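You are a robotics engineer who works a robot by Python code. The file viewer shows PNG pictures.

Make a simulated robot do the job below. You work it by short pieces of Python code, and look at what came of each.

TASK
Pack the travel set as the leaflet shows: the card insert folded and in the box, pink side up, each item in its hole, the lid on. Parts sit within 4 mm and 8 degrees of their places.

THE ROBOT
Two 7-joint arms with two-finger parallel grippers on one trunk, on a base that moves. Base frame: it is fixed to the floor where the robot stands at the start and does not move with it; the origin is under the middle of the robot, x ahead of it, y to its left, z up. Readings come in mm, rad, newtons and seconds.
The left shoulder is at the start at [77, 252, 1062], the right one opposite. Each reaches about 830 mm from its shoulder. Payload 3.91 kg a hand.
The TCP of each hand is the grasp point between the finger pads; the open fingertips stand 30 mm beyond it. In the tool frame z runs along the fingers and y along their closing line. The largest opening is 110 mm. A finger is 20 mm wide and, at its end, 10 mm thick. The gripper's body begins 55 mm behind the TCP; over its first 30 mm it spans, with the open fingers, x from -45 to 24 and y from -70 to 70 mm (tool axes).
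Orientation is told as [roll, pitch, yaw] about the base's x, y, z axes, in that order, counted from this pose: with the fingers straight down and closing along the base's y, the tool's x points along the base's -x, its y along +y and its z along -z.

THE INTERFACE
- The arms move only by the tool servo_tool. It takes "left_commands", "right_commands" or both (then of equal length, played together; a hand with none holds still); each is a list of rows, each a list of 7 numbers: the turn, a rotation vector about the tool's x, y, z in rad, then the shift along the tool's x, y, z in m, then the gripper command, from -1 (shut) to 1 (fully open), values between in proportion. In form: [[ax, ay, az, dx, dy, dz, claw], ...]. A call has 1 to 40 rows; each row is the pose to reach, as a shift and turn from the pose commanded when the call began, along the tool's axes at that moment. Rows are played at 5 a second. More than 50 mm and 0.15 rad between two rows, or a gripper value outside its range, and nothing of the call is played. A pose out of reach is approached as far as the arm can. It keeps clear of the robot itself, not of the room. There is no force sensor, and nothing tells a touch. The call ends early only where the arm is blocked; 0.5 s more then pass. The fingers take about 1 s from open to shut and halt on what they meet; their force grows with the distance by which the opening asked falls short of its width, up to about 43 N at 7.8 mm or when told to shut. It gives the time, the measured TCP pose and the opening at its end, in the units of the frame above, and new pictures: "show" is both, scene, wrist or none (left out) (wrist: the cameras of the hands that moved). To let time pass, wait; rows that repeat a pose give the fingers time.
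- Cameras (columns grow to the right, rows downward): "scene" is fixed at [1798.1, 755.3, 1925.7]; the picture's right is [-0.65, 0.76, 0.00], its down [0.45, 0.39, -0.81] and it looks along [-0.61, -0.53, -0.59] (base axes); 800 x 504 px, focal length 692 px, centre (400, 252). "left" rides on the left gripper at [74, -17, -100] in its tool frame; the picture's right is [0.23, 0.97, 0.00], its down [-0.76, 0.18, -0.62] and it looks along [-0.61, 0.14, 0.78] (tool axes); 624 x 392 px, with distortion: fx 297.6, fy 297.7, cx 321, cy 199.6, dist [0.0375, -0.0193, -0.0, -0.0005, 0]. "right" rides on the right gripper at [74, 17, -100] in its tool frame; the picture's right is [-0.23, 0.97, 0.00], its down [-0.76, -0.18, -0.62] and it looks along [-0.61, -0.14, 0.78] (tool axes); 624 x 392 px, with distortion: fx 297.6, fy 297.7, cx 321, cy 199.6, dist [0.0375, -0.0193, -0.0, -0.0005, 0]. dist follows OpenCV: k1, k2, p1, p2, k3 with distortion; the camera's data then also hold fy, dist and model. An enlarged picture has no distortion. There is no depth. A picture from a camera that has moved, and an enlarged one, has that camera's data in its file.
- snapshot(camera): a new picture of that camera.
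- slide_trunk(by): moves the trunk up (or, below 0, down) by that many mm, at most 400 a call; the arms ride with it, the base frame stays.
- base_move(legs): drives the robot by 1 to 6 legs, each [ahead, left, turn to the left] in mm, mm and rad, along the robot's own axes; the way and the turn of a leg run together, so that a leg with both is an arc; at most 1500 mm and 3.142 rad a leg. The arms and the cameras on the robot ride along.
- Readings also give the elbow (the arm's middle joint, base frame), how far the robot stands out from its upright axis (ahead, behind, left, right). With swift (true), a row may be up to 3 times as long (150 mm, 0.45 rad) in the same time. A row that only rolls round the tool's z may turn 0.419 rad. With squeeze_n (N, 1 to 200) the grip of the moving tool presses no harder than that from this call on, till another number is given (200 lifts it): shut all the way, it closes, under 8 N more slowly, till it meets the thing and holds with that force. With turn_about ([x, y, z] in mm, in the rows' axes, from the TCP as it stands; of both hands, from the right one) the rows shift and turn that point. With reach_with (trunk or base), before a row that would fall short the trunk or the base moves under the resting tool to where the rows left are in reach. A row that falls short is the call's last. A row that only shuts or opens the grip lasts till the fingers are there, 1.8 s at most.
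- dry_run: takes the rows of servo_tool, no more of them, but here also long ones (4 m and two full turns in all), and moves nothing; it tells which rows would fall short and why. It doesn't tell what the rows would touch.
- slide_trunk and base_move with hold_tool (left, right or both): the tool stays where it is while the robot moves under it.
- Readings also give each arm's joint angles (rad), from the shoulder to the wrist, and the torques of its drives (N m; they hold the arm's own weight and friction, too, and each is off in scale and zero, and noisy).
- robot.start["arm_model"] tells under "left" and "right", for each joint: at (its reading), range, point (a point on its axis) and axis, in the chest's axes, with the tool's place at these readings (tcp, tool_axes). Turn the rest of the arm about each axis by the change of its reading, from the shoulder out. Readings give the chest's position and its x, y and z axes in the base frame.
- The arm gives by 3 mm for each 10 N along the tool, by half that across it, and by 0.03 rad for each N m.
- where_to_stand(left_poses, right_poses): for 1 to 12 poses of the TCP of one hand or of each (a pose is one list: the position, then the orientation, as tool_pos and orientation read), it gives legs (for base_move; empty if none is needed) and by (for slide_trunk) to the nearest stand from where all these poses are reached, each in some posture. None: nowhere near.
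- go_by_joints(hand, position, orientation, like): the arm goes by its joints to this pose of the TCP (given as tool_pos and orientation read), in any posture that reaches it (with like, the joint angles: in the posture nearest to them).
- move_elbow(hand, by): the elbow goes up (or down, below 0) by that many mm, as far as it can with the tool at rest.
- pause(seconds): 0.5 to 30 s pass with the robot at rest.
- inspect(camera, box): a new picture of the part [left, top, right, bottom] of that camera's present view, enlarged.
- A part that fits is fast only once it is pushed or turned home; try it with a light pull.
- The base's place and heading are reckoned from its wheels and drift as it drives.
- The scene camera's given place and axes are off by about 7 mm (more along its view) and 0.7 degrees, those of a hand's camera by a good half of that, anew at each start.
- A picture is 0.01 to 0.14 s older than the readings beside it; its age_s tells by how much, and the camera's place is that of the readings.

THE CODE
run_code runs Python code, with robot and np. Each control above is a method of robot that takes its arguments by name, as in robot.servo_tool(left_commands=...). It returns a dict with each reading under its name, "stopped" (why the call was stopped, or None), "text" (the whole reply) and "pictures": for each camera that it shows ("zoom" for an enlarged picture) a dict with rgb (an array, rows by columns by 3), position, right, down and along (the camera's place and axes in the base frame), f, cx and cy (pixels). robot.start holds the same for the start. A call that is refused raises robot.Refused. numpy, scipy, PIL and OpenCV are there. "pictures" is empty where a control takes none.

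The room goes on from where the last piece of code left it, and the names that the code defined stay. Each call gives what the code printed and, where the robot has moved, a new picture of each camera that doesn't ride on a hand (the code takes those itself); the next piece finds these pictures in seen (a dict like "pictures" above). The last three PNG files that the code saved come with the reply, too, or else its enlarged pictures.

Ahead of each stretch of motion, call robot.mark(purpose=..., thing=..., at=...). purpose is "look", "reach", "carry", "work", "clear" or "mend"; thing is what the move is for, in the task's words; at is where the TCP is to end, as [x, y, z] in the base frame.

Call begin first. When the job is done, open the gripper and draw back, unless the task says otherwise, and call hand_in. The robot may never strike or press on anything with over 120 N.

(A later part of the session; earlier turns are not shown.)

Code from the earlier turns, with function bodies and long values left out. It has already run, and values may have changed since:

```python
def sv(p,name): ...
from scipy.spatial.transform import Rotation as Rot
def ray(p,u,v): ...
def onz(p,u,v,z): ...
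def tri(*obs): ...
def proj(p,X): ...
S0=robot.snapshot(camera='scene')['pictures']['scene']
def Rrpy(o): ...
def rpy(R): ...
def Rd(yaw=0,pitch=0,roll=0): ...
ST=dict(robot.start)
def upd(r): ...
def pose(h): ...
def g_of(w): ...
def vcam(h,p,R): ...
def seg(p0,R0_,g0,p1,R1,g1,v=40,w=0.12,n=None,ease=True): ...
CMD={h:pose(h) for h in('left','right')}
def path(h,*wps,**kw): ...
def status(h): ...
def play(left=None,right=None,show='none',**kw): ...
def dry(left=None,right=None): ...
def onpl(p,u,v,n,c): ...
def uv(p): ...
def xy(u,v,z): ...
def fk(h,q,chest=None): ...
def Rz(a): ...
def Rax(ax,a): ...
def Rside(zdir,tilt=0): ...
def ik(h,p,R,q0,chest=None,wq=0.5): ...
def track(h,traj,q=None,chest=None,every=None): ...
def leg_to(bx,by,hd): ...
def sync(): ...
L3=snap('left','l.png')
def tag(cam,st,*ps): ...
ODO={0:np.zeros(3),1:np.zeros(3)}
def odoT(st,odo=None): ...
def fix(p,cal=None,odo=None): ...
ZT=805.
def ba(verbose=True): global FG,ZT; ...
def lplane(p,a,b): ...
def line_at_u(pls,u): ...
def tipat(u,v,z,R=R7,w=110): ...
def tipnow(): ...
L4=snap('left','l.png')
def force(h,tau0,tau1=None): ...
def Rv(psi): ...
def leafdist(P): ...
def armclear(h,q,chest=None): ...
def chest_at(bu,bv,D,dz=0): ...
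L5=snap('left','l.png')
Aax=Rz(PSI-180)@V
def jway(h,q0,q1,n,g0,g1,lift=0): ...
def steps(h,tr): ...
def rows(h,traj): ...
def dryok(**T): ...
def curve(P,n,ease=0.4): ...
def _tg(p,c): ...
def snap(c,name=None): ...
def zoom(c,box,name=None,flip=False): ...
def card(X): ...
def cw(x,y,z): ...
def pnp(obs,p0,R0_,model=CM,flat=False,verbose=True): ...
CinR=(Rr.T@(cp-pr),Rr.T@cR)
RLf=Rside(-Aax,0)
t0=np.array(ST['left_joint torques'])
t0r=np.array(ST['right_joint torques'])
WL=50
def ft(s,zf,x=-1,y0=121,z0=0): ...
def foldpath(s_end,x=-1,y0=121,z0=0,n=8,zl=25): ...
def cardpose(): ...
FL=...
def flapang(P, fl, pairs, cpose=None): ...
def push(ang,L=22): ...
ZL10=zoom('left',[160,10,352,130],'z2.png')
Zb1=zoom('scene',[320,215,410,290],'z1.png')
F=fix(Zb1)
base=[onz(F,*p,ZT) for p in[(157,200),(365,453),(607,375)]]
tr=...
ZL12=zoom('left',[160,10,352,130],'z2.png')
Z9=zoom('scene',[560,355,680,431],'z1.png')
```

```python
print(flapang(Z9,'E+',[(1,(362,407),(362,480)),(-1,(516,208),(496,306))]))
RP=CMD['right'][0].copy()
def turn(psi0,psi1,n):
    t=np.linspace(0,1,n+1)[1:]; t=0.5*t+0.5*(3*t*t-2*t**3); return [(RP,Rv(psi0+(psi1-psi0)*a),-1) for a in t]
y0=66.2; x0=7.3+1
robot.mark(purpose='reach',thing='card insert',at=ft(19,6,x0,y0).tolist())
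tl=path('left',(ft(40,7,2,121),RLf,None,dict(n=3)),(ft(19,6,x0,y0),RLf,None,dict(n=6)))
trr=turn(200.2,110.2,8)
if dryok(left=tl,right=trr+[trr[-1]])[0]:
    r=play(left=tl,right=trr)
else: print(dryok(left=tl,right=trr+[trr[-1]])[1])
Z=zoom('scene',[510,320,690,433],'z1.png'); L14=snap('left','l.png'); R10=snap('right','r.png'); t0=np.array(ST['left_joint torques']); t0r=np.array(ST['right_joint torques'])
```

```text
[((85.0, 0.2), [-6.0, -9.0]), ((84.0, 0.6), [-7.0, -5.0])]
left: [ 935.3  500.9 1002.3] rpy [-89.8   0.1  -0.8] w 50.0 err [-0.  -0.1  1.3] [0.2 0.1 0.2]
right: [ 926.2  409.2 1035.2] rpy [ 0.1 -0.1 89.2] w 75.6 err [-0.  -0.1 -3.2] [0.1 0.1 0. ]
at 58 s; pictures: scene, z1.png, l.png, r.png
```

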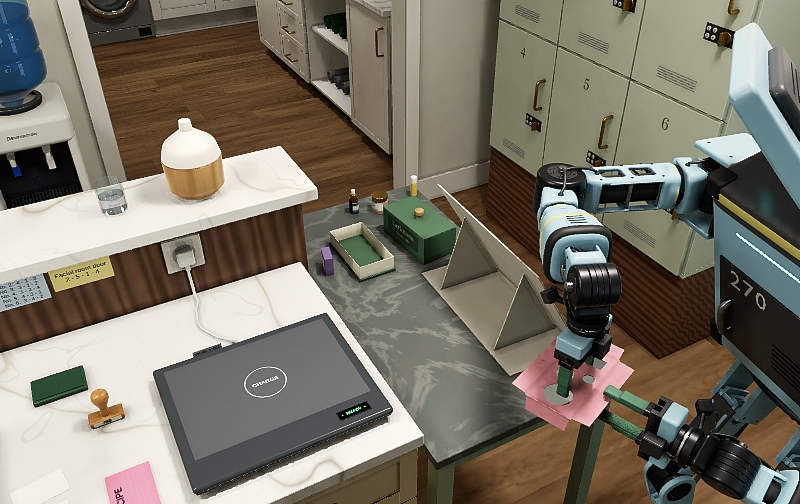

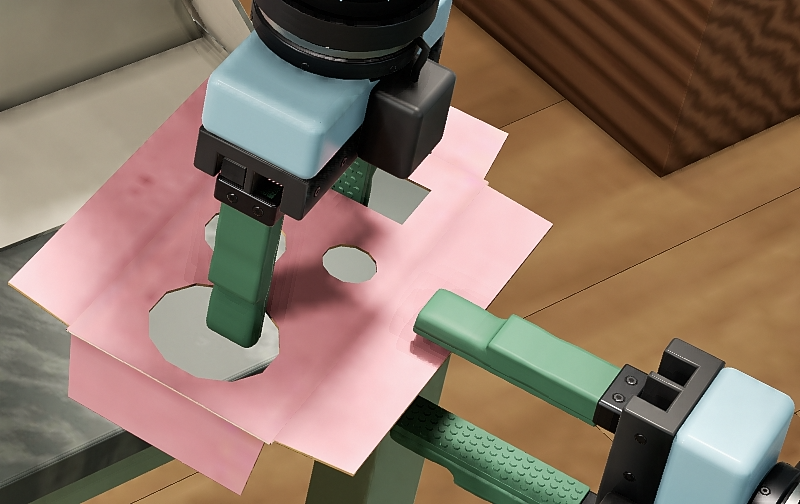

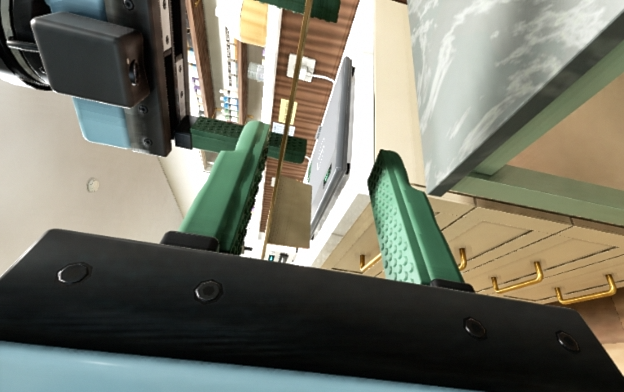

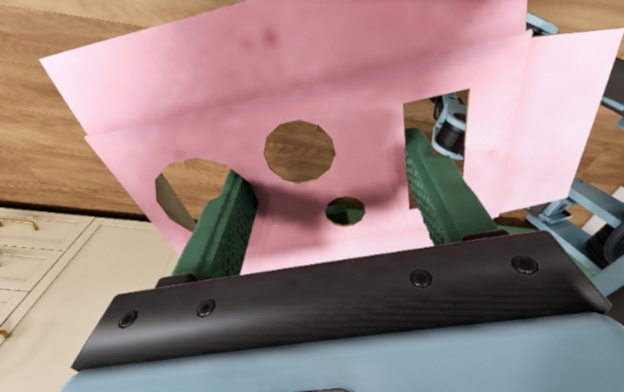

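```python
def fullfold(x,y0,z0=0,last=((163,20),(168,20))):
    out=[]
    for t in np.linspace(0,1,8)[1:]:
        th=np.radians(-12+97*t); rr=19+6*t; out.append((ft(rr*np.cos(th),-rr*np.sin(th),x,y0,z0),RLf,g_of(WL)))
    for a,L in((103,22),(120,22),(137,22),(152,21))+tuple(last): out.append((ft(*push(a,L),x,y0,z0),RLf,g_of(WL)))
    return out
robot.mark(purpose='work',thing='card insert',at=ft(*push(168,20),x0,y0).tolist())
r=play(left=fullfold(x0,y0)); print(status('right'),force('left',t0),force('right',t0r))
L15=snap('left','l.png'); R11=snap('right','r.png'); Z=zoom('scene',[510,320,690,433],'z1.png')
```

```text
left: [933.1 460.8 980.8] rpy [-89.6   0.1  -0.8] w 50.2 err [-1.5  2.2  0.4] [0.4 0.1 0.2]
right: [ 927.   409.4 1037.1] rpy [-0.1 -0.2 89.3] w 75.6 err [ 0.8  0.1 -1.3] [ 0.2 -0.1  0.1] [-1.5  5.7 -3.9] [ 1.2 -1.9  2.5]
at 61 s; pictures: scene, l.png, r.png, z1.png
```

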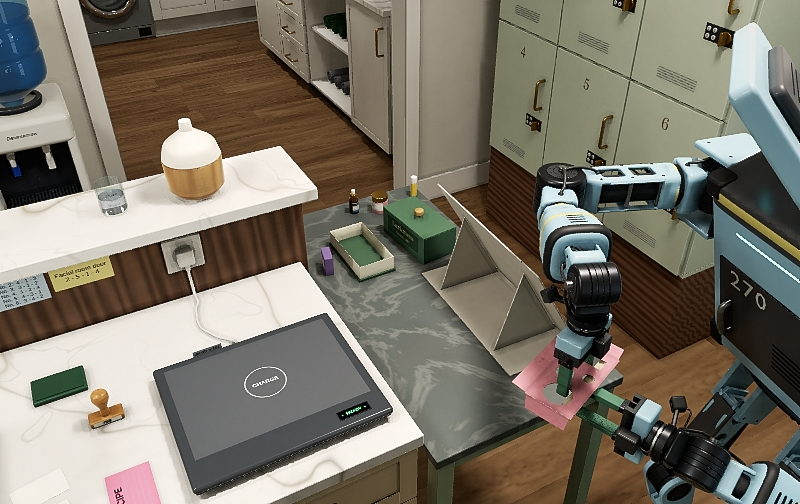

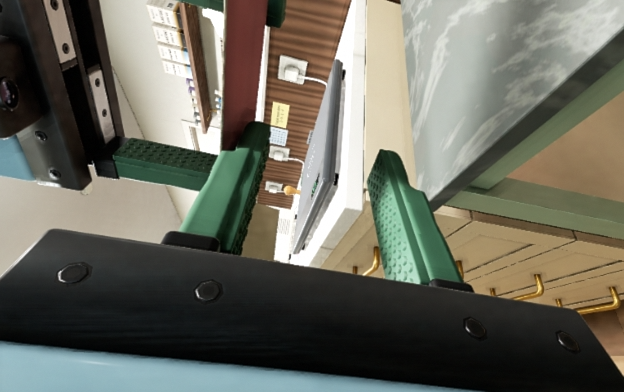

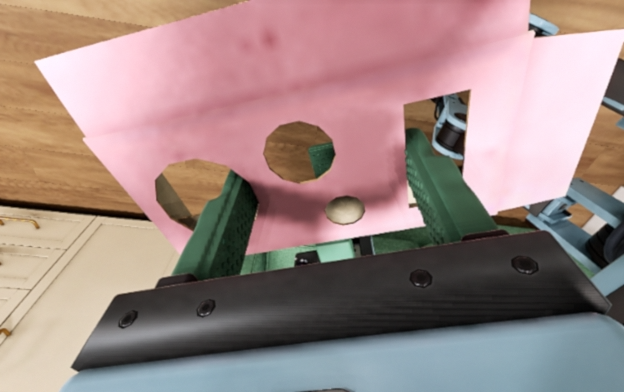

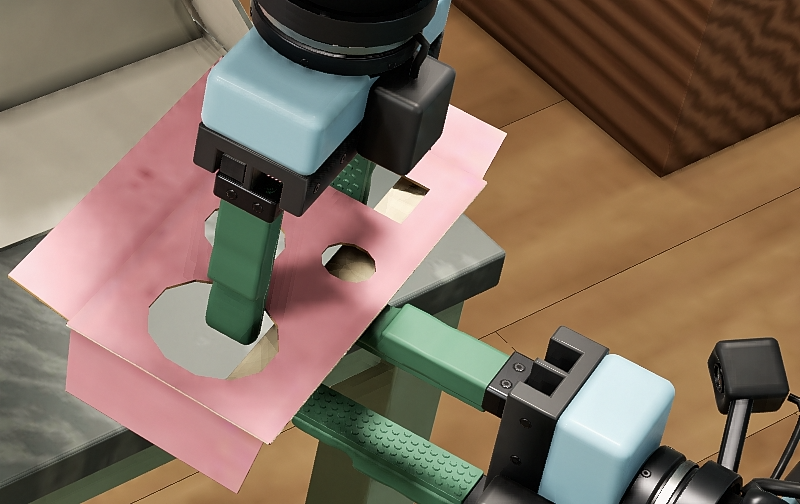

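```python
ZL15=zoom('left',[170,0,362,120],'z1.png')
def edgeang(P,fl,a,b):
    # a: pixel on the crease's lower outline, b: pixel on the flap's free edge
    q=fix(P); cp,cR=cardpose(); c,o,hd,hb,ht=FL[fl]; c=cp+cR@np.r_[c,0.]; o=cR@np.r_[o,0.]; up=cR[:,2]
    def r2(px):
        O,d=ray(q,*px); return np.array([(O-c)@o,(O-c)@up]),np.array([d@o,d@up])
    O,d=r2(a); H=O+d*(-O[0]/d[0]); O,d=r2(b); d/=np.linalg.norm(d); w=O-H; B=w@d; D=B*B-(w@w-31.2**2)
    return 'crease z',round(H[1],1),[round(np.degrees(np.arctan2(-(w+d*t)[1],(w+d*t)[0]))%360,1) for t in(-B-np.sqrt(D),-B+np.sqrt(D))]
print('E+ 170',edgeang(ZL12,'E+',(206,200),(332,200)),'E+ 150',edgeang(ZL10,'E+',(163,200),(336,200)))
```

```text
code62:9: RuntimeWarning: invalid value encountered in sqrt
  return 'crease z',round(H[1],1),[round(np.degrees(np.arctan2(-(w+d*t)[1],(w+d*t)[0]))%360,1) for t in(-B-np.sqrt(D),-B+np.sqrt(D))]
E+ 170 ('crease z', np.float64(93.8), [np.float64(nan), np.float64(nan)]) E+ 150 ('crease z', np.float64(106.9), [np.float64(nan), np.float64(nan)])
at 61 s; pictures: z1.png
```

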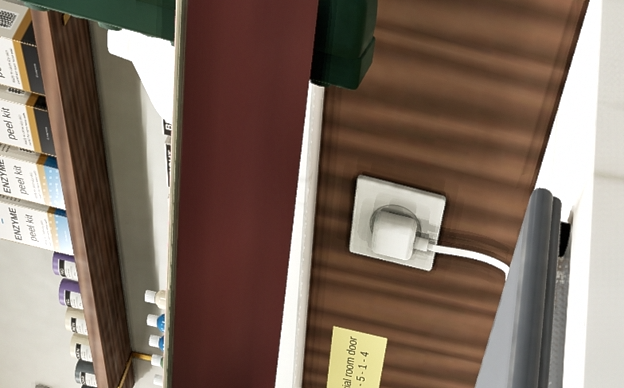

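```python
def edgeang(P,fl,a,b,cpose=None):
    q=fix(P); cp,cR=cardpose() if cpose is None else cpose; c,o,hd,hb,ht=FL[fl]; c=cp+cR@np.r_[c,0.]; o=cR@np.r_[o,0.]; up=cR[:,2]
    def r2(px):
        O,d=ray(q,*px); return np.array([(O-c)@o,(O-c)@up]),np.array([d@o,d@up])
    O,d=r2(a); H=O+d*(-O[0]/d[0]); O,d=r2(b); d/=np.linalg.norm(d); w=O-H; B=w@d; D=B*B-(w@w-31.2**2)
    return 'crease z',round(float(H[1]),1),[round(float(np.degrees(np.arctan2(-(w+d*t)[1],(w+d*t)[0]))%360),1) for t in(-B-np.sqrt(D),-B+np.sqrt(D))]
old=(RP+Rv(200.2)@CinR[0],Rv(200.2)@CinR[1])
print('E+ 170',edgeang(ZL12,'E+',(206,200),(332,200),old),'E+ 150',edgeang(ZL10,'E+',(163,200),(336,200),old))
print('L-',edgeang(ZL15,'L-',(178,200),(297,200)))
o=[(R11,'c7',34,61),(R11,'c1',623,29),(R11,'c2',570,197),(R11,'r1',471,89),(R11,'r4',404,104),(R11,'p4',83,139),(R11,'mid',299,152),(R11,'small',345,210),(R11,'p1',534,32)]
cp,cR=pnp(o,*cardpose()); pr,Rr=pose('right'); print('tcp in card',cR.T@(pr-cp),np.degrees(Rot.from_matrix(cR.T@Rr@np.diag([1,-1,-1])).as_rotvec()))
```

```text
E+ 170 ('crease z', -2.4, [29.7, 163.9]) E+ 150 ('crease z', -3.3, [40.3, 153.4])
L- ('crease z', -2.6, [29.0, 166.4])
res [0.6, -1.0, 1.3, -1.3, -2.0, 0.3, -0.2, 0.1, -0.1, 0.3, 0.2, 0.5, 0.4, 1.6, 0.1, 1.4, -0.4, -0.8]
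tcp in card [-0.6 -6.3 12.7] [-0.3  0.1 -0.3]
at 61 s; pictures: none, as the robot has not moved
```

```python
def nextflap(xa,ya,xb,yb,psi0,psi1):
    tl=[(ft(s,z,xa,ya),RLf,g_of(WL)) for s,z in((-19,-19),(-9,-25),(8,-23),(23,-9))]
    tl+=[(ft(30,7,xa,max(ya,yb-10)),RLf,g_of(WL))]
    tl+=seg(*tl[-1],ft(19,6,xb,yb),RLf,g_of(WL),n=7)
    trr=[(RP,Rv(psi0),-1)]*4+turn(psi0,psi1,8)
    ok,t=dryok(left=tl,right=trr)
    if not ok: print(t); return
    return play(left=tl,right=trr)
robot.mark(purpose='reach',thing='card insert',at=ft(19,6,-1,106.4).tolist())
r=nextflap(x0,y0,-1,106.4,110.2,20.2); x0,y0=-1,106.4
Z10=zoom('scene',[510,320,690,433],'z1.png'); L16=snap('left','l.png'); R12=snap('right','r.png'); t0=np.array(ST['left_joint torques']); t0r=np.array(ST['right_joint torques'])
```

```text
left: [ 926.6  539.7 1004. ] rpy [-89.7   0.1  -0.8] w 50.1 err [-0.1 -1.6  3. ] [0.3 0.1 0.2]
right: [ 926.7  409.7 1036.7] rpy [-0.1  0.1 -0.8] w 75.6 err [ 0.5  0.4 -1.7] [-0.1  0.1 -0. ]
at 63 s; pictures: scene, z1.png, l.png, r.png
```

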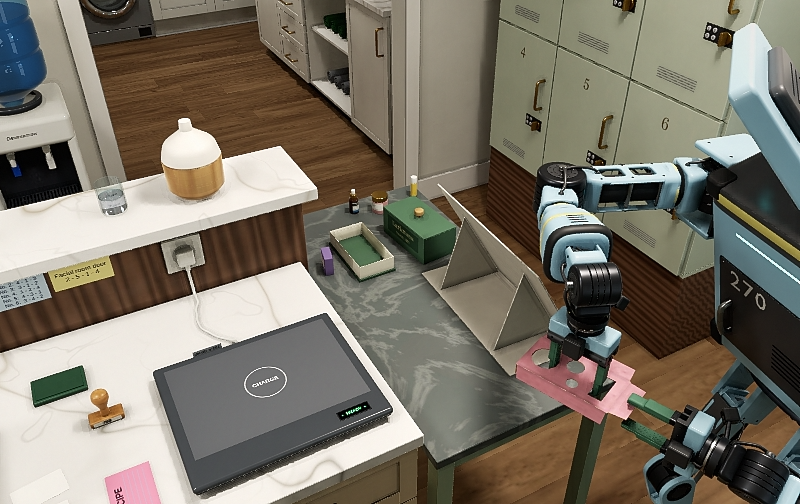

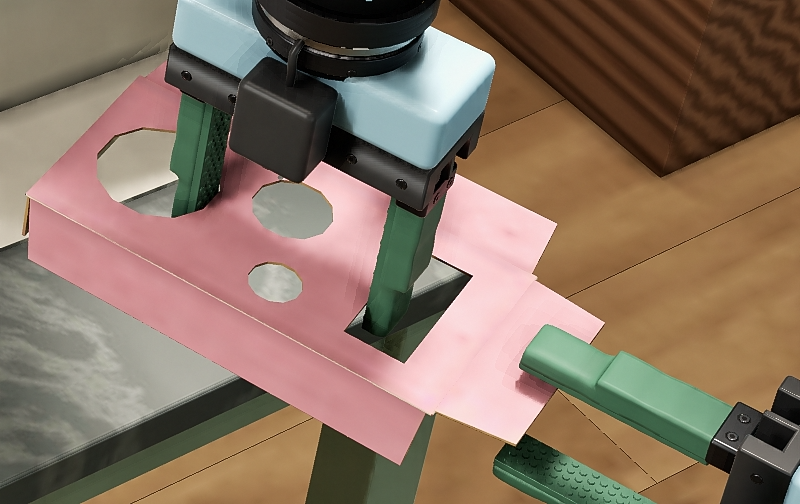

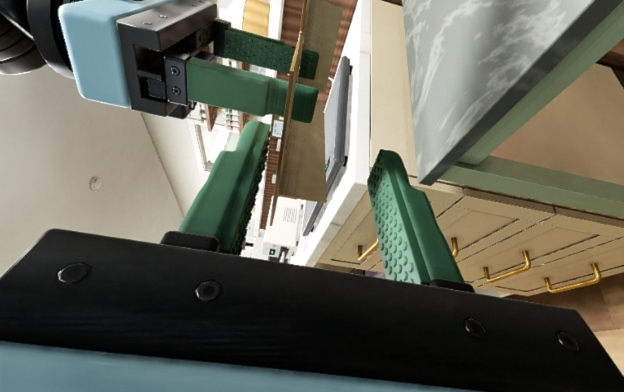

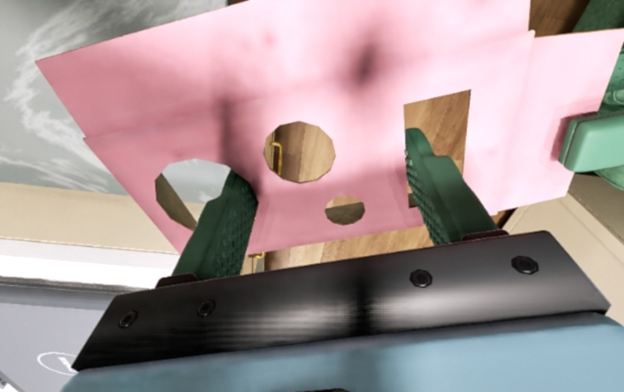

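```python
print('L-',flapang(Z10,'L-',[(1,(24,194),(28,259)),(-1,(428,415),(401,464))]))
robot.mark(purpose='work',thing='card insert',at=ft(*push(170,20),x0,y0).tolist())
r=play(left=fullfold(x0,y0,last=((163,20),(170,20)))); print(status('right'),force('left',t0),force('right',t0r))
ZL17=zoom('left',[160,10,352,130],'z2.png'); R13=snap('right','r.png')
```

```text
L- [((87.0, 1.0), [-6.0, 4.0]), ((90.0, 0.6), [-7.0, 9.0])]
left: [926.8 500.2 982.5] rpy [-89.6   0.2  -0.7] w 49.7 err [0.8 1.6 1.5] [0.4 0.2 0.3]
right: [ 926.2  407.8 1038.9] rpy [ 0.4  0.2 -0.7] w 75.6 err [-0.  -1.5  0.5] [0.4 0.2 0.1] [ 1.   5.3 -5.1] [ 0.9 -2.6  2.1]
at 66 s; pictures: scene, z2.png, r.png
```

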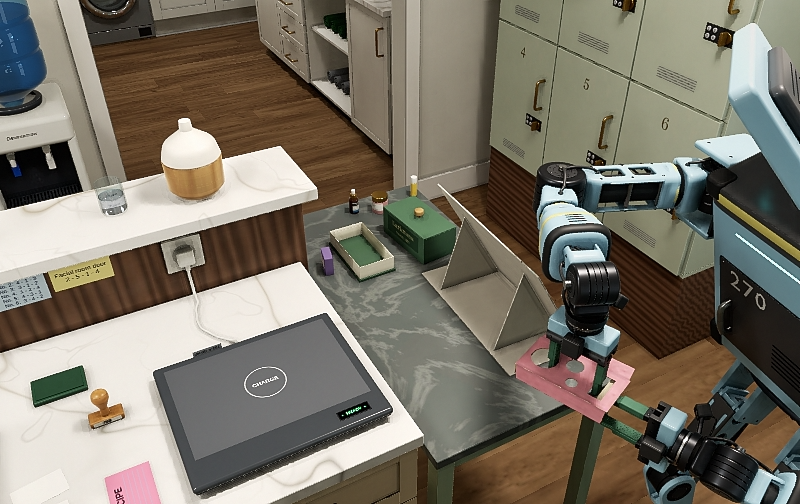

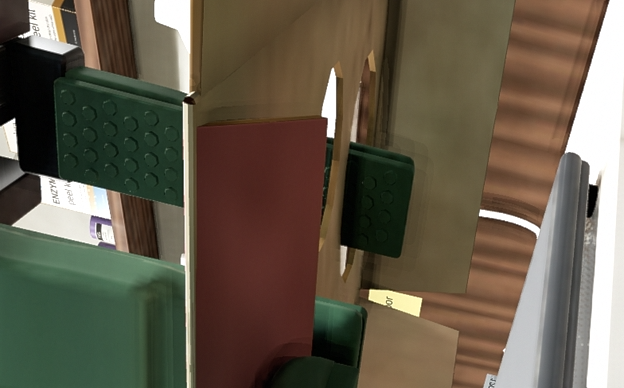

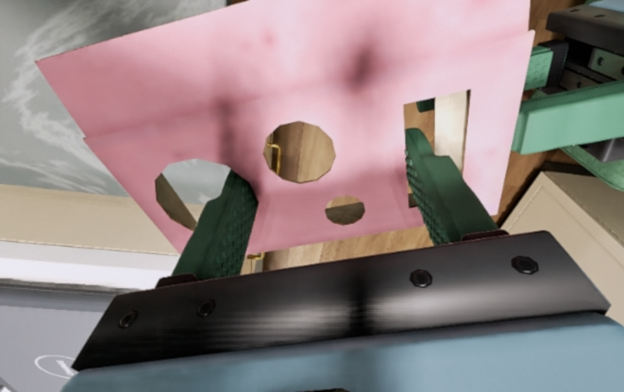

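```python
print('E-',edgeang(ZL17,'E-',(191,200),(321,200)))
robot.mark(purpose='reach',thing='card insert',at=ft(19,6,-6.3,70).tolist())
r=nextflap(x0,y0,-6.3,70,20.2,-69.8); x0,y0=-6.3,70
Z11=zoom('scene',[510,320,690,433],'z1.png'); L18=snap('left','l.png'); R14=snap('right','r.png'); t0=np.array(ST['left_joint torques']); t0r=np.array(ST['right_joint torques']); print(ST['right_joint angles'])
```

```text
E- ('crease z', -0.3, [31.5, 163.5])
left: [ 922.2  505.  1002.7] rpy [-89.6   0.2  -0.8] w 50.0 err [ 1.4 -0.   1.7] [0.4 0.2 0.2]
right: [ 926.5  409.  1037.2] rpy [ -0.2   0.1 -90.8] w 75.6 err [ 0.3 -0.3 -1.2] [ 0.1  0.2 -0. ]
[1.937, 0.312, -1.574, 1.637, 1.62, -1.581, 2.363]
at 69 s; pictures: scene, z1.png, l.png, r.png
```

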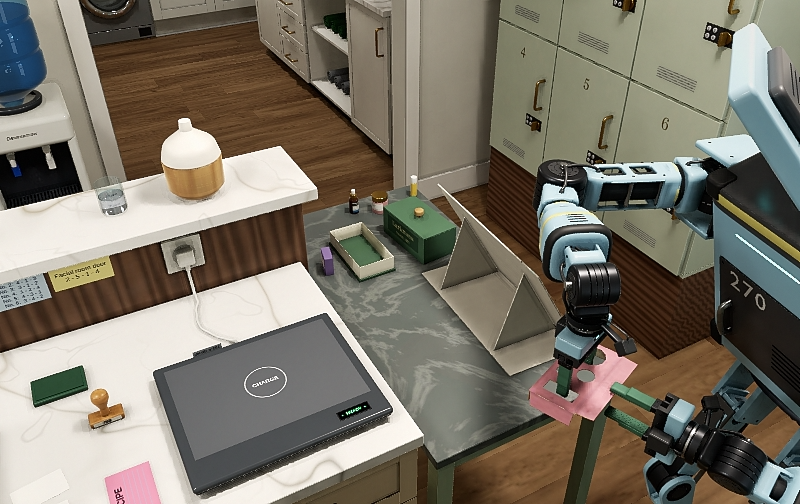

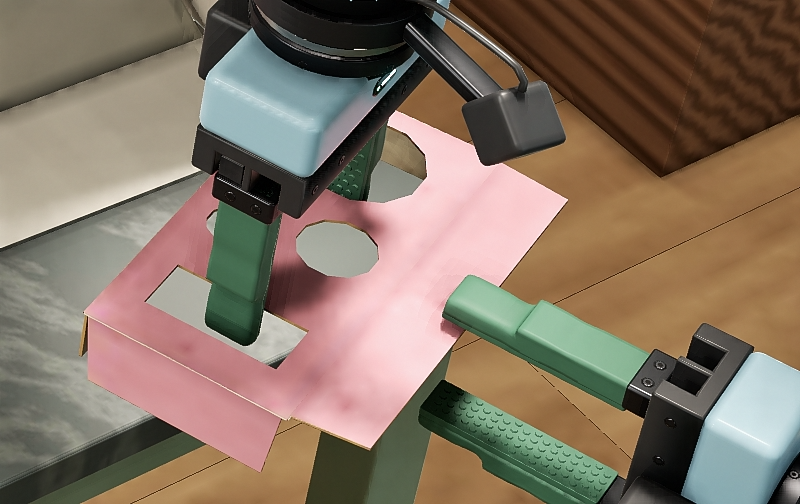

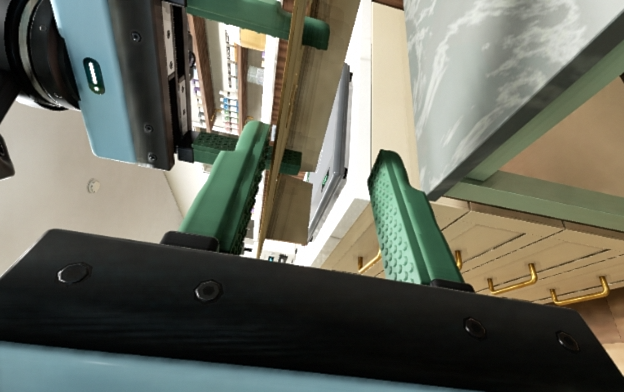

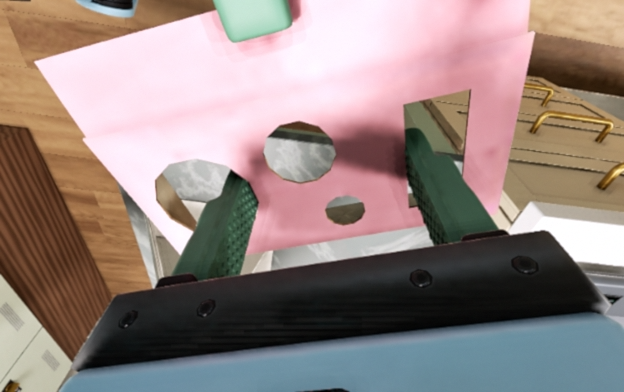

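```python
print('E-',flapang(Z11,'E-',[(1,(84,314),(88,378)),(-1,(285,421),(261,471))]))
robot.mark(purpose='work',thing='card insert',at=ft(*push(168,20),x0,y0,0.7).tolist())
r=play(left=fullfold(x0,y0,0.7)); print(status('right'),force('left',t0),force('right',t0r))
ZL19=zoom('left',[170,0,362,120],'z2.png'); R15=snap('right','r.png')
```

```text
E- [((88.0, 0.4), [-9.0, 6.0]), ((88.5, 1.6), [-12.0, -1.0])]
left: [921.  465.  982.5] rpy [-89.6   0.3  -0.8] w 50.0 err [1.  2.4 1.4] [0.4 0.3 0.2]
right: [ 927.2  409.3 1038.3] rpy [ -0.1  -0.2 -90.8] w 75.6 err [ 1.   0.  -0.1] [-0.2  0.1  0. ] [-3.1  9.1 -1.1] [ 0.4 -2.5  1.8]
at 72 s; pictures: scene, z2.png, r.png
```

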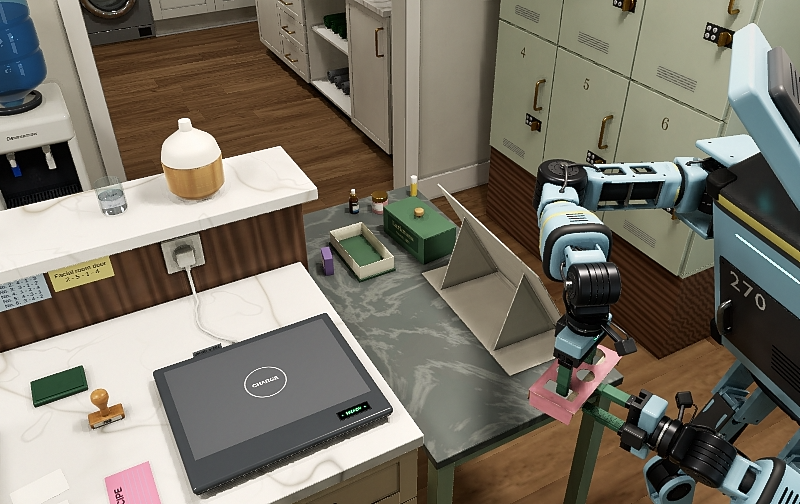

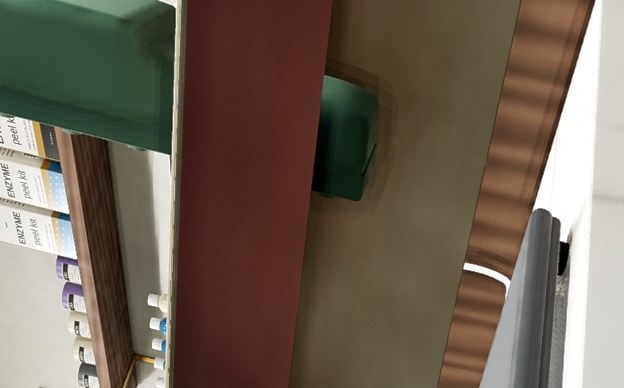

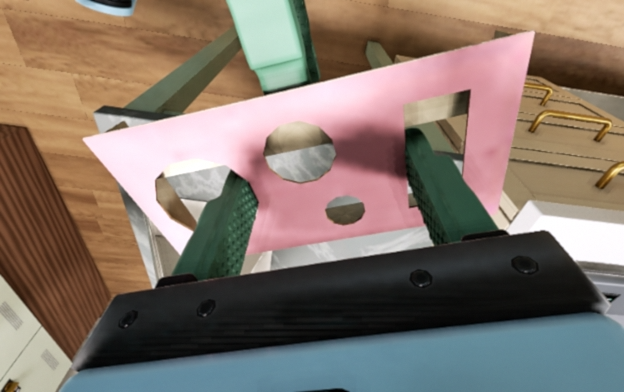

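```python
print('L+',edgeang(ZL19,'L+',(179,200),(309,200)))
F=fix(S0)
_tg(L4,'left'); _tg(L5,'left')
print('counter corner',[uv(onz(F,423,435,z)) for z in(830,850,870)],'panel foot',[uv(onz(F,302,263,z)) for z in(830,850,870)])
X,e=tri((F,302,263),(fix(L3),231,55)); print('panel foot',uv(X),e)
for px in[(132,10),(150,3),(140,25)]:
    X,e=tri((F,318,187),(fix(L3),*px)); print('bar',uv(X),e)
for px in[(62,57),(75,50)]:
    X,e=tri((F,318,187),(fix(L4),*px)); print('bar L4',uv(X),e)
X,e=tri((F,280,147),(fix(L4),128,32)); print('bar far L4',uv(X),e)
def chest_at(bu,bv,D):
    x,y,h=ST['robot x, y, heading']; Q0=Rz(np.degrees(h)); Q=Rz(-21+D)
    return xy(bu,bv,0)+Q@Q0.T@(np.array(ST['chest position'])-[x,y,0]), Q@Q0.T@np.array(ST['chest axes']).T
for bp in[(290,100,-2),(290,60,-2)]:
  ch=chest_at(*bp)
  for nm,t in dict(box=(760,-75,853),soap=(850,-55,850),jar=(605,-262,840),bottle=(675,-292,850),tube=(472,-289,860),lid=(585,-62,905),lidup=(600,-62,1000)).items():
    q,e=ik('right',xy(*t),Rv(0),np.array([1.6,0.6,-1.4,1.75,1.6,-1.4,1.2]),ch); print(bp,nm,np.round(q,2).tolist(),round(e),armclear('right',q,ch),uv(fk('right',q,ch)[2][3]))
```

```text
L+ ('crease z', -1.0, [29.2, 162.2])
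counter corner [array([940.8, 561. , 830. ]), array([949.6, 575.2, 850. ]), array([958.4, 589.3, 870. ])] panel foot [array([926.1, -89.3, 830. ]), array([935.2, -63.1, 850. ]), array([944.2, -37. , 870. ])]
panel foot [956.6   1.6 900.7] [1.4, 1.4]
bar [ 900.6   11.  1106.5] [2.0, 2.0]
bar [ 886.2  -30.4 1079.7] [0.2, 0.2]
bar [ 914.2   17.3 1101.5] [12.2, 12.2]
bar L4 [ 916.7   46.7 1127. ] [0.7, 0.7]
bar L4 [ 908.    25.4 1114.1] [0.2, 0.2]
bar far L4 [ 915.6 -207.7 1111.1] [6.4, 6.4]
(290, 100, -2) box [1.56, 0.59, -1.61, 1.66, 1.27, -1.38, 1.07] 0 148 [ 591.2 -324.3 1111.1]
(290, 100, -2) soap [1.6, 0.36, -1.6, 1.19, 1.36, -1.35, 0.82] 0 191 [ 625.4 -253.4 1113.8]
(290, 100, -2) jar [1.38, 1.3, -1.62, 2.17, 1.13, -1.21, 0.92] 0 261 [ 411.2 -470.2 1149.9]
(290, 100, -2) bottle [1.45, 1.22, -1.57, 1.92, 1.28, -1.24, 0.72] 0 304 [ 439.6 -460.2 1147.6]
(290, 100, -2) tube [1.28, 1.69, -1.74, 2.51, 0.93, -1.08, 0.94] 0 285 [ 297.7 -487.2 1210. ]
(290, 100, -2) lid [1.51, 0.76, -1.6, 2.35, 1.17, -1.56, 1.57] 0 57 [ 556.4 -369.  1109.1]
(290, 100, -2) lidup [1.72, 0.75, -1.46, 2.38, 1.48, -1.65, 1.58] 0 60 [ 573.3 -368.7 1167.2]
(290, 60, -2) box [1.56, 0.49, -1.62, 1.62, 1.27, -1.39, 1.13] 0 148 [ 606.5 -334.8 1107.8]
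(290, 60, -2) soap [1.6, 0.26, -1.61, 1.13, 1.36, -1.35, 0.86] 0 193 [ 633.4 -262.6 1112.4]
(290, 60, -2) jar [1.39, 1.21, -1.63, 2.21, 1.09, -1.26, 1.05] 0 261 [ 437.3 -498.5 1135.8]
(290, 60, -2) bottle [1.46, 1.15, -1.58, 1.97, 1.24, -1.27, 0.84] 0 304 [ 459.8 -489.7 1139.2]
(290, 60, -2) tube [2.1, 1.54, -2.57, 2.51, 0.94, -1.13, 1.07] 14 290 [ 340.  -526.9 1189.2]
(290, 60, -2) lid [1.52, 0.61, -1.61, 2.3, 1.17, -1.59, 1.66] 0 57 [ 583.6 -370.6 1101.9]
(290, 60, -2) lidup [1.74, 0.61, -1.48, 2.33, 1.48, -1.66, 1.67] 0 60 [ 601.7 -369.8 1166.6]
at 72 s; pictures: none, as the robot has not moved
```

```python
def rob(x,y,z):
    bx,by,h=ST['robot x, y, heading']; return Rz(np.degrees(h))@np.array([x,y,z],float)+[bx,by,0]
def torob(p):
    bx,by,h=ST['robot x, y, heading']; return Rz(np.degrees(h)).T@(np.array(p,float)-[bx,by,0])
print(torob(CMD['left'][0]),torob(ST['left_elbow']),torob(RP))
tl=[(ft(s,z,x0,y0),RLf,g_of(WL)) for s,z in((-19,-18),(-9,-25),(8,-24),(35,-22),(70,-15))]
Rpk=Rz(35)@RLf; Ppk=rob(370,290,1185)
tl2=seg(*tl[-1],Ppk,Rpk,g_of(WL),n=9)
Rc_=Rv(-8); Pc=rob(470,-165,1165)
trr=[(RP,Rv(-69.8),-1)]*5+seg(RP,Rv(-69.8),-1,Pc,Rc_,-1,n=9)
ok,t=dryok(left=tl+tl2,right=trr); print(t,steps('left',tl+tl2),steps('right',trr))
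q=track('left',tl+tl2)[-1][0]; print(np.round(q,2).tolist(),torob(fk('left',q)[2][3]),torob(fk('left',q)[2][5]))
print([armclear('left',q,chest_at(290,v,-2)) for v in(110,200,300,400)],[armclear('left',q,chest_at(270,v,-8)) for v in(110,200,300,400)])
```

```text
[434.7   6.2 981.1] [130.5 391.4 916. ] [ 467.7  -36.2 1038.4]
left hand would fall short: row 9, 10, 11, 12, 13, 14 (row 9: joint 4 at its end (1 is at the shoulder); short by 4.0 mm and 0.017 rad; the last pose is in reach with the trunk moved by -250.0 mm; with reach_with the robot looks for a place from which the rows are in reach) (np.float64(38.46847383252771), 0.08128110851194446) (np.float64(24.030184045646767), 0.14351921445823332)
[0.94, -0.21, 0.93, 2.51, -2.02, 2.01, -2.11] [246.2 206.4 949.4] [ 235.3  414.  1177.5]
[-50, -50, -50, 27] [-49, -49, -49, 0]
at 72 s; pictures: scene
```

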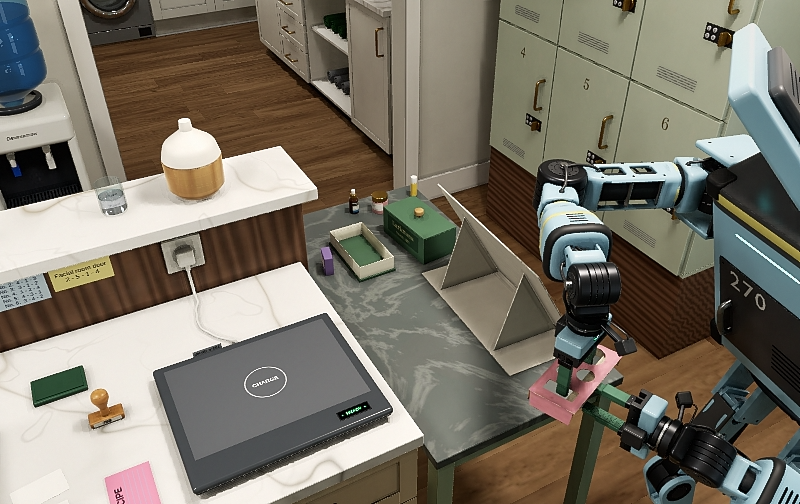

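```python
for Ppk,tilt,yw in[(rob(70,360,790),80,0),(rob(50,380,780),90,0),(rob(80,350,760),70,20)]:
    Rpk=Rside(Rz(yw)@(-Aax),tilt); n=14
    P=curve([tl[-1][0],rob(250,270,890),Ppk],n); sg=seg(*tl[-1],Ppk,Rpk,g_of(WL),n=n,ease=False); tl2=[(P[i],sg[i][1],sg[i][2]) for i in range(n)]
    ok,t=dryok(left=tl+tl2,right=trr+[trr[-1]]*5); print(t,steps('left',tl+tl2))
    q=track('left',tl+tl2)[-1][0]; print(np.round(q,2).tolist(),torob(fk('left',q)[2][3]),torob(fk('left',q)[2][5]),[armclear('left',q,chest_at(290,v,-2)) for v in(110,200,300,400)])
    if ok: break
```

```text
every row is in reach (np.float64(39.38855708813393), 0.0997331001139618)
[1.51, 1.82, -2.57, 2.47, -2.86, 0.64, -1.45] [ -30.6  578.  1209.5] [ 58.1 392.8 979. ] [48, 52, 109, 196]
at 72 s; pictures: scene
```

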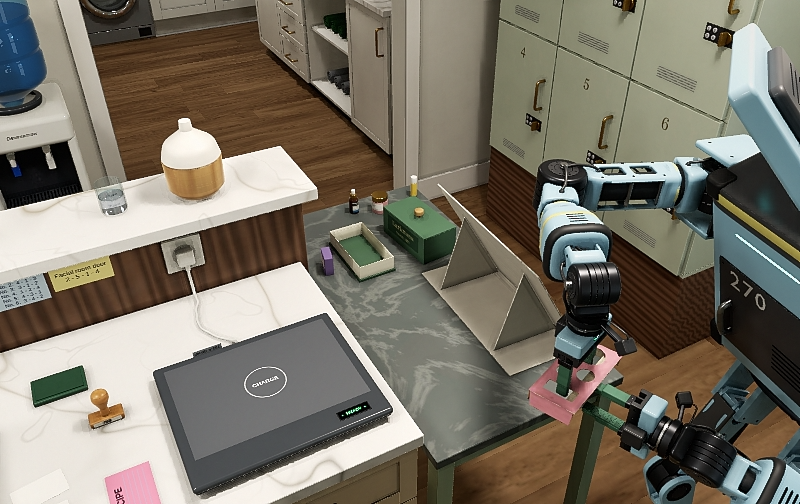

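```python
Ppk=rob(25,375,760); Rpk=Rside(-Aax,82); n=15
P=curve([tl[-1][0],rob(235,275,875),Ppk],n); sg=seg(*tl[-1],Ppk,Rpk,g_of(WL),n=n,ease=False); tl2=[(P[i],sg[i][1],sg[i][2]) for i in range(n)]
trr=[(RP,Rv(-69.8),-1)]*5+seg(RP,Rv(-69.8),-1,Pc,Rc_,-1,n=15)
ok,t=dryok(left=tl+tl2,right=trr); print(t)
if ok:
    robot.mark(purpose='carry',thing='card insert',at=Pc.tolist())
    r=play(left=tl+tl2,right=trr); print(r['text'])
    print(torob(ST['left_elbow']),torob(ST['right_elbow']))
    R16=snap('right','r.png'); Z12=zoom('scene',[480,240,640,341],'z1.png')
```

```text
every row is in reach
left: [760.6 992.8 761.1] rpy [-7.8 -0.2 -1. ] w 50.0 err [-0.3  2.4  1.1] [ 0.2 -0.2  0. ]
right: [ 861.5  299.2 1162.7] rpy [ -0.2   0.3 -28.9] w 75.6 err [ 0.   1.3 -2.3] [-0.   0.3  0.1]
t: 78.5
left_tool_pos: [760.6, 992.8, 761.1]
left_orientation: [-0.136, -0.003, -0.017]
left_width: 50.0
left_joint angles: [-1.098, 0.545, 0.347, 2.368, -2.508, 0.913, -2.487]
left_joint torques: [-5.63, 1.99, 2.34, 6.21, 0.04, -0.05, 0.11]
left_elbow: [569.3, 1171.9, 1136.7]
right_tool_pos: [861.5, 299.2, 1162.7]
right_orientation: [-0.003, 0.005, -0.505]
right_width: 75.6
right_joint angles: [2.135, 0.618, -1.461, 1.714, 1.812, -1.791, 1.096]
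right_joint torques: [17.72, -0.77, 7.96, -0.89, 0.08, -0.12, 0.09]
right_elbow: [599.2, 157.1, 1281.2]
left joints allow a turn about the tool's z of: [0.698, -2.269]
right joints allow a turn about the tool's z of: [1.92, -4.014]
trunk travel left (down, up): [-464.0, 50.0]
robot x, y, heading: [545.1, 682.7, -0.545]
stands out: [522.0, 308.0, 504.0, 489.0]
chest position: [562.7, 671.3, 1214.1]
chest axes: [[0.811, -0.4925, -0.3157], [0.519, 0.8548, 0.0], [0.2699, -0.1639, 0.9488]]
[-232.9  430.9 1136.7] [ 318.7 -421.4 1281.2]
at 79 s; pictures: scene, r.png, z1.png
```

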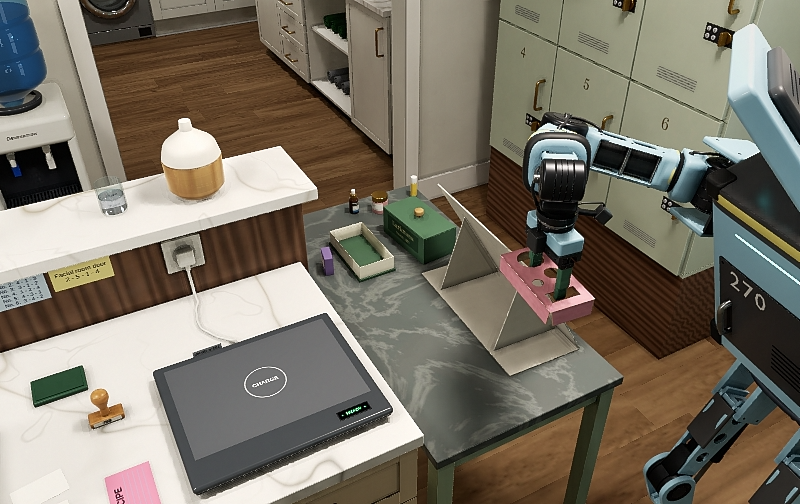

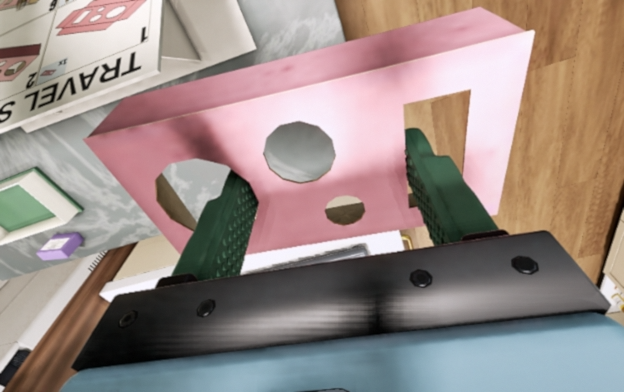

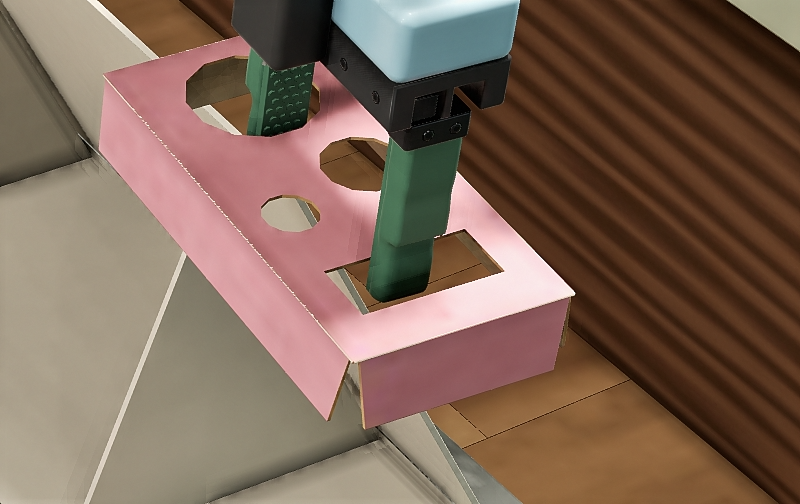

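```python
b=xy(285,110,0); lg=leg_to(b[0],b[1],np.radians(-23)); print(lg)
robot.mark(purpose='carry',thing='card insert',at=xy(760,-65,1165).tolist())
r=upd(robot.base_move(legs=[lg])); sync(); print(r['text'])
CUR=2; ODO[2]=np.zeros(3)
R17=snap('right','r.png'); Z13=zoom('scene',[330,90,490,191],'z1.png')
print(uv(pose('right')[0]),uv(pose('left')[0]))
```

```text
[97.69045275015046, -716.9967477348052, 0.14357427204130424]
t: 81.5
left_tool_pos: [750.8, 972.6, 762.3]
left_orientation: [-0.136, -0.002, -0.014]
left_width: 50.0
left_joint angles: [-1.098, 0.543, 0.346, 2.37, -2.508, 0.915, -2.485]
left_joint torques: [-5.93, 1.27, 2.16, 6.06, 0.15, -0.16, 0.03]
left_elbow: [560.2, 1152.7, 1133.6]
right_tool_pos: [856.0, 279.8, 1163.3]
right_orientation: [-0.001, 0.004, -0.504]
right_width: 75.6
right_joint angles: [2.135, 0.618, -1.459, 1.714, 1.812, -1.792, 1.096]
right_joint torques: [17.33, -0.22, 7.79, -0.65, 0.12, -0.03, 0.05]
right_elbow: [591.4, 137.7, 1278.3]
trunk travel left (down, up): [-463.0, 51.0]
robot x, y, heading: [537.6, 657.5, -0.539]
stands out: [522.0, 308.0, 504.0, 489.0]
chest position: [554.3, 651.8, 1214.0]
chest axes: [[0.813, -0.4893, -0.3157], [0.5156, 0.8568, 0.0], [0.2705, -0.1628, 0.9489]]
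stopped in leg 1: the robot was blocked (the scanner: something stands in the base's way); the commanded pose is now the measured one
[ 698.9  568.  1163.3] [ 352.4 1177.1  762.3]
at 81 s; pictures: scene, r.png, z1.png
```

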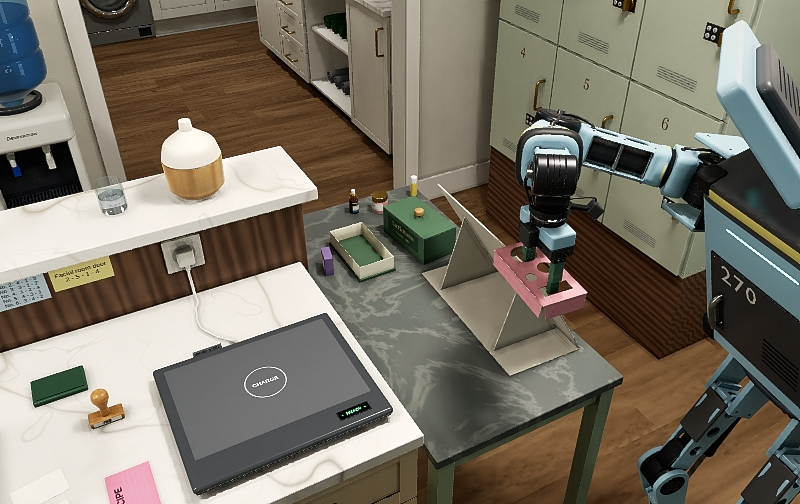

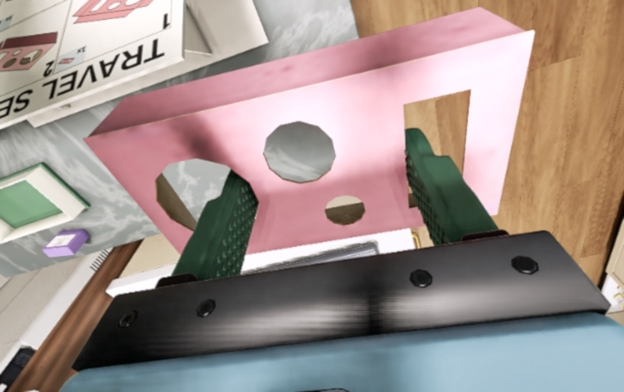

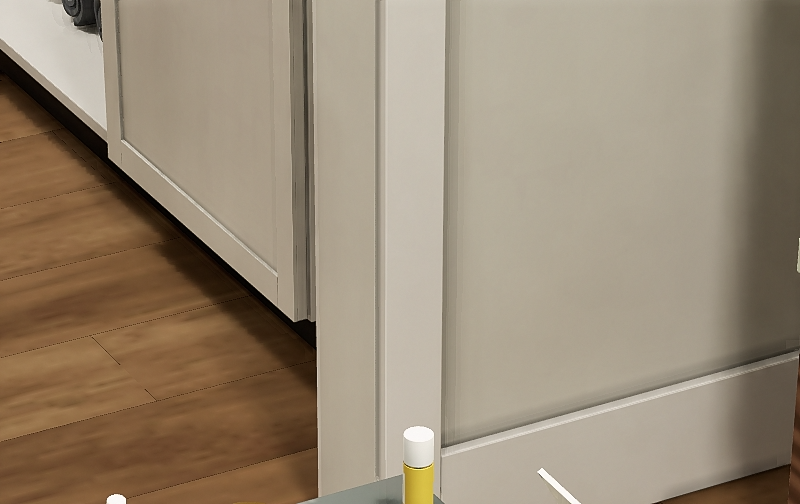

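```python
def legs_via(pts):
    x,y,h=ST['robot x, y, heading']; keep=list(ST['robot x, y, heading']); out=[]
    for u,v,hd in pts:
        b=xy(u,v,0); out.append(leg_to(b[0],b[1],np.radians(hd))); ST['robot x, y, heading']=[b[0],b[1],np.radians(hd)]
    ST['robot x, y, heading']=keep; return out
lg=legs_via([(100,680,-29),(285,110,-23)]); print(lg)
robot.mark(purpose='carry',thing='card insert',at=xy(760,-65,1165).tolist())
r=upd(robot.base_move(legs=lg)); sync(); print(r['text'])
R17=snap('right','r.png'); Z13=zoom('scene',[330,90,490,191],'z1.png')
print(uv(pose('right')[0]),uv(pose('left')[0]))
```

```text
[[-144.5931560663627, -150.79869564890626, 0.03285451692164443], [234.08173591413498, -551.9593355775137, 0.10471975511965981]]
t: 88.2
left_tool_pos: [480.5, 350.1, 761.8]
left_orientation: [-0.137, 0.0, 0.128]
left_width: 50.0
left_joint angles: [-1.098, 0.543, 0.346, 2.37, -2.508, 0.915, -2.485]
left_joint torques: [-6.15, 2.27, 2.46, 6.06, 0.11, -0.11, 0.08]
left_elbow: [267.1, 502.3, 1134.9]
right_tool_pos: [681.7, -320.5, 1162.1]
right_orientation: [-0.001, 0.005, -0.363]
right_width: 75.6
right_joint angles: [2.135, 0.618, -1.459, 1.714, 1.812, -1.792, 1.096]
right_joint torques: [17.45, -0.51, 7.77, -0.58, 0.07, -0.05, 0.07]
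right_elbow: [442.2, -497.3, 1279.9]
trunk travel left (down, up): [-463.0, 51.0]
robot x, y, heading: [309.5, 12.5, -0.403]
stands out: [522.0, 308.0, 505.0, 489.0]
chest position: [330.3, 4.7, 1213.9]
chest axes: [[0.8736, -0.3704, -0.3156], [0.3903, 0.9207, -0.0002], [0.2907, -0.123, 0.9489]]
[ 751.3  -54.9 1162.1] [323.1 499.  761.8]
at 88 s; pictures: scene, r.png, z1.png
```

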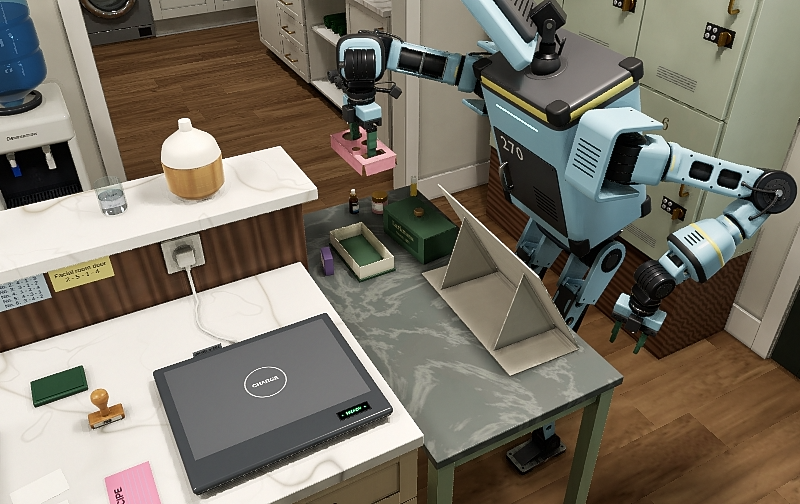

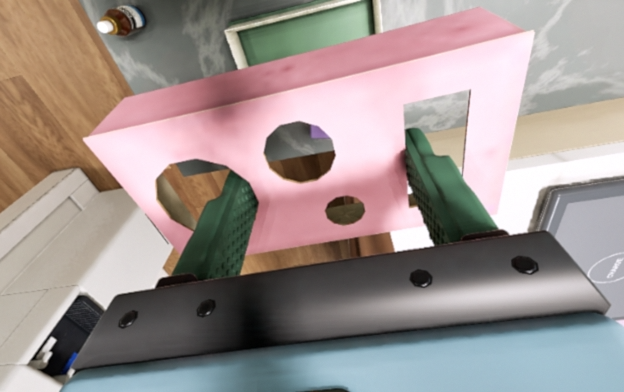

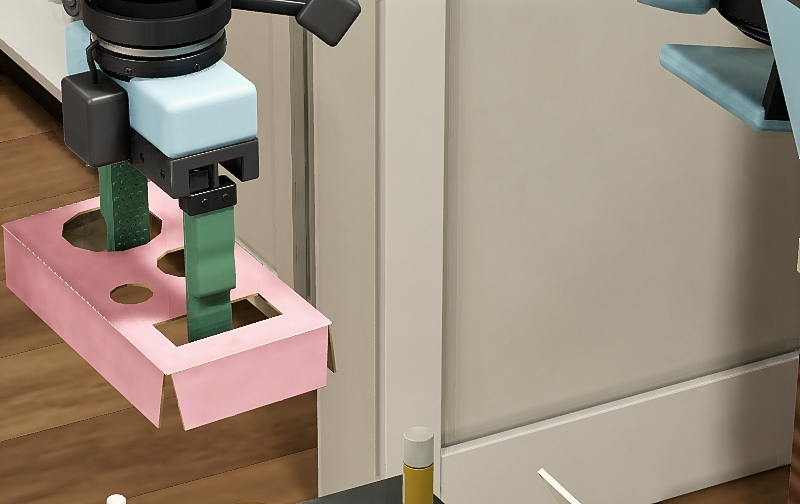

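```python
Zq1=zoom('right',[205,0,397,120],'z1.png'); Zq2=zoom('right',[60,0,284,200],'z2.png'); Zq3=zoom('right',[390,0,560,140],'z3.png')
```

```text
at 88 s; pictures: z1.png, z2.png, z3.png
```

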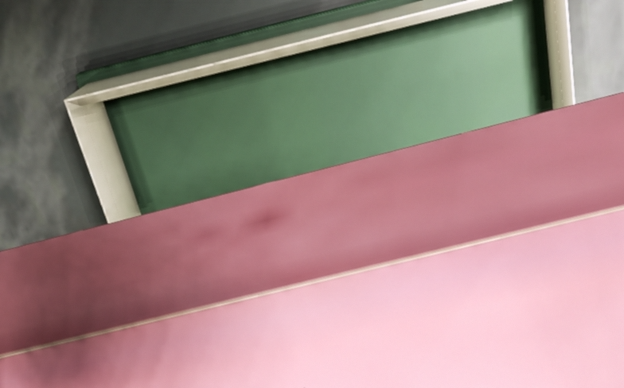

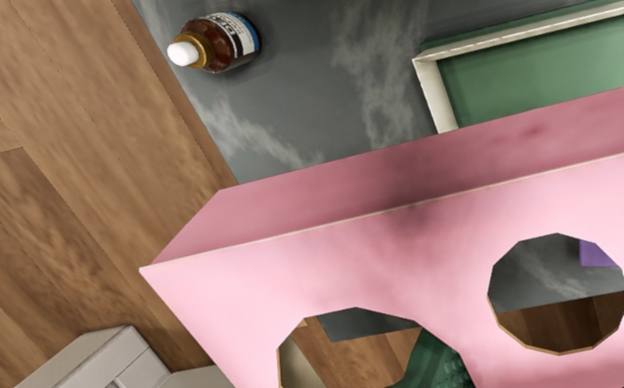

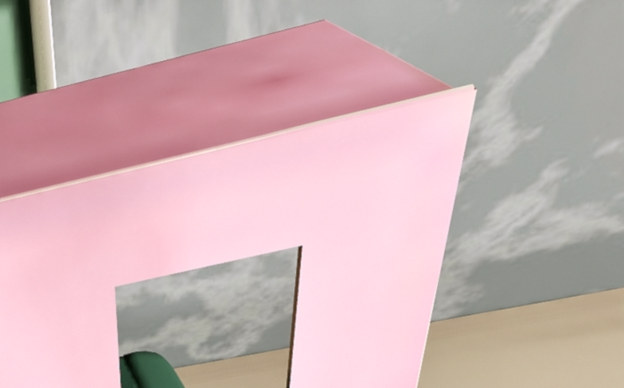

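```python
Zs1=zoom('scene',[318,120,414,180],'z1.png'); Zs2=zoom('scene',[335,170,431,230],'z2.png')
```

```text
at 88 s; pictures: z1.png, z2.png
```

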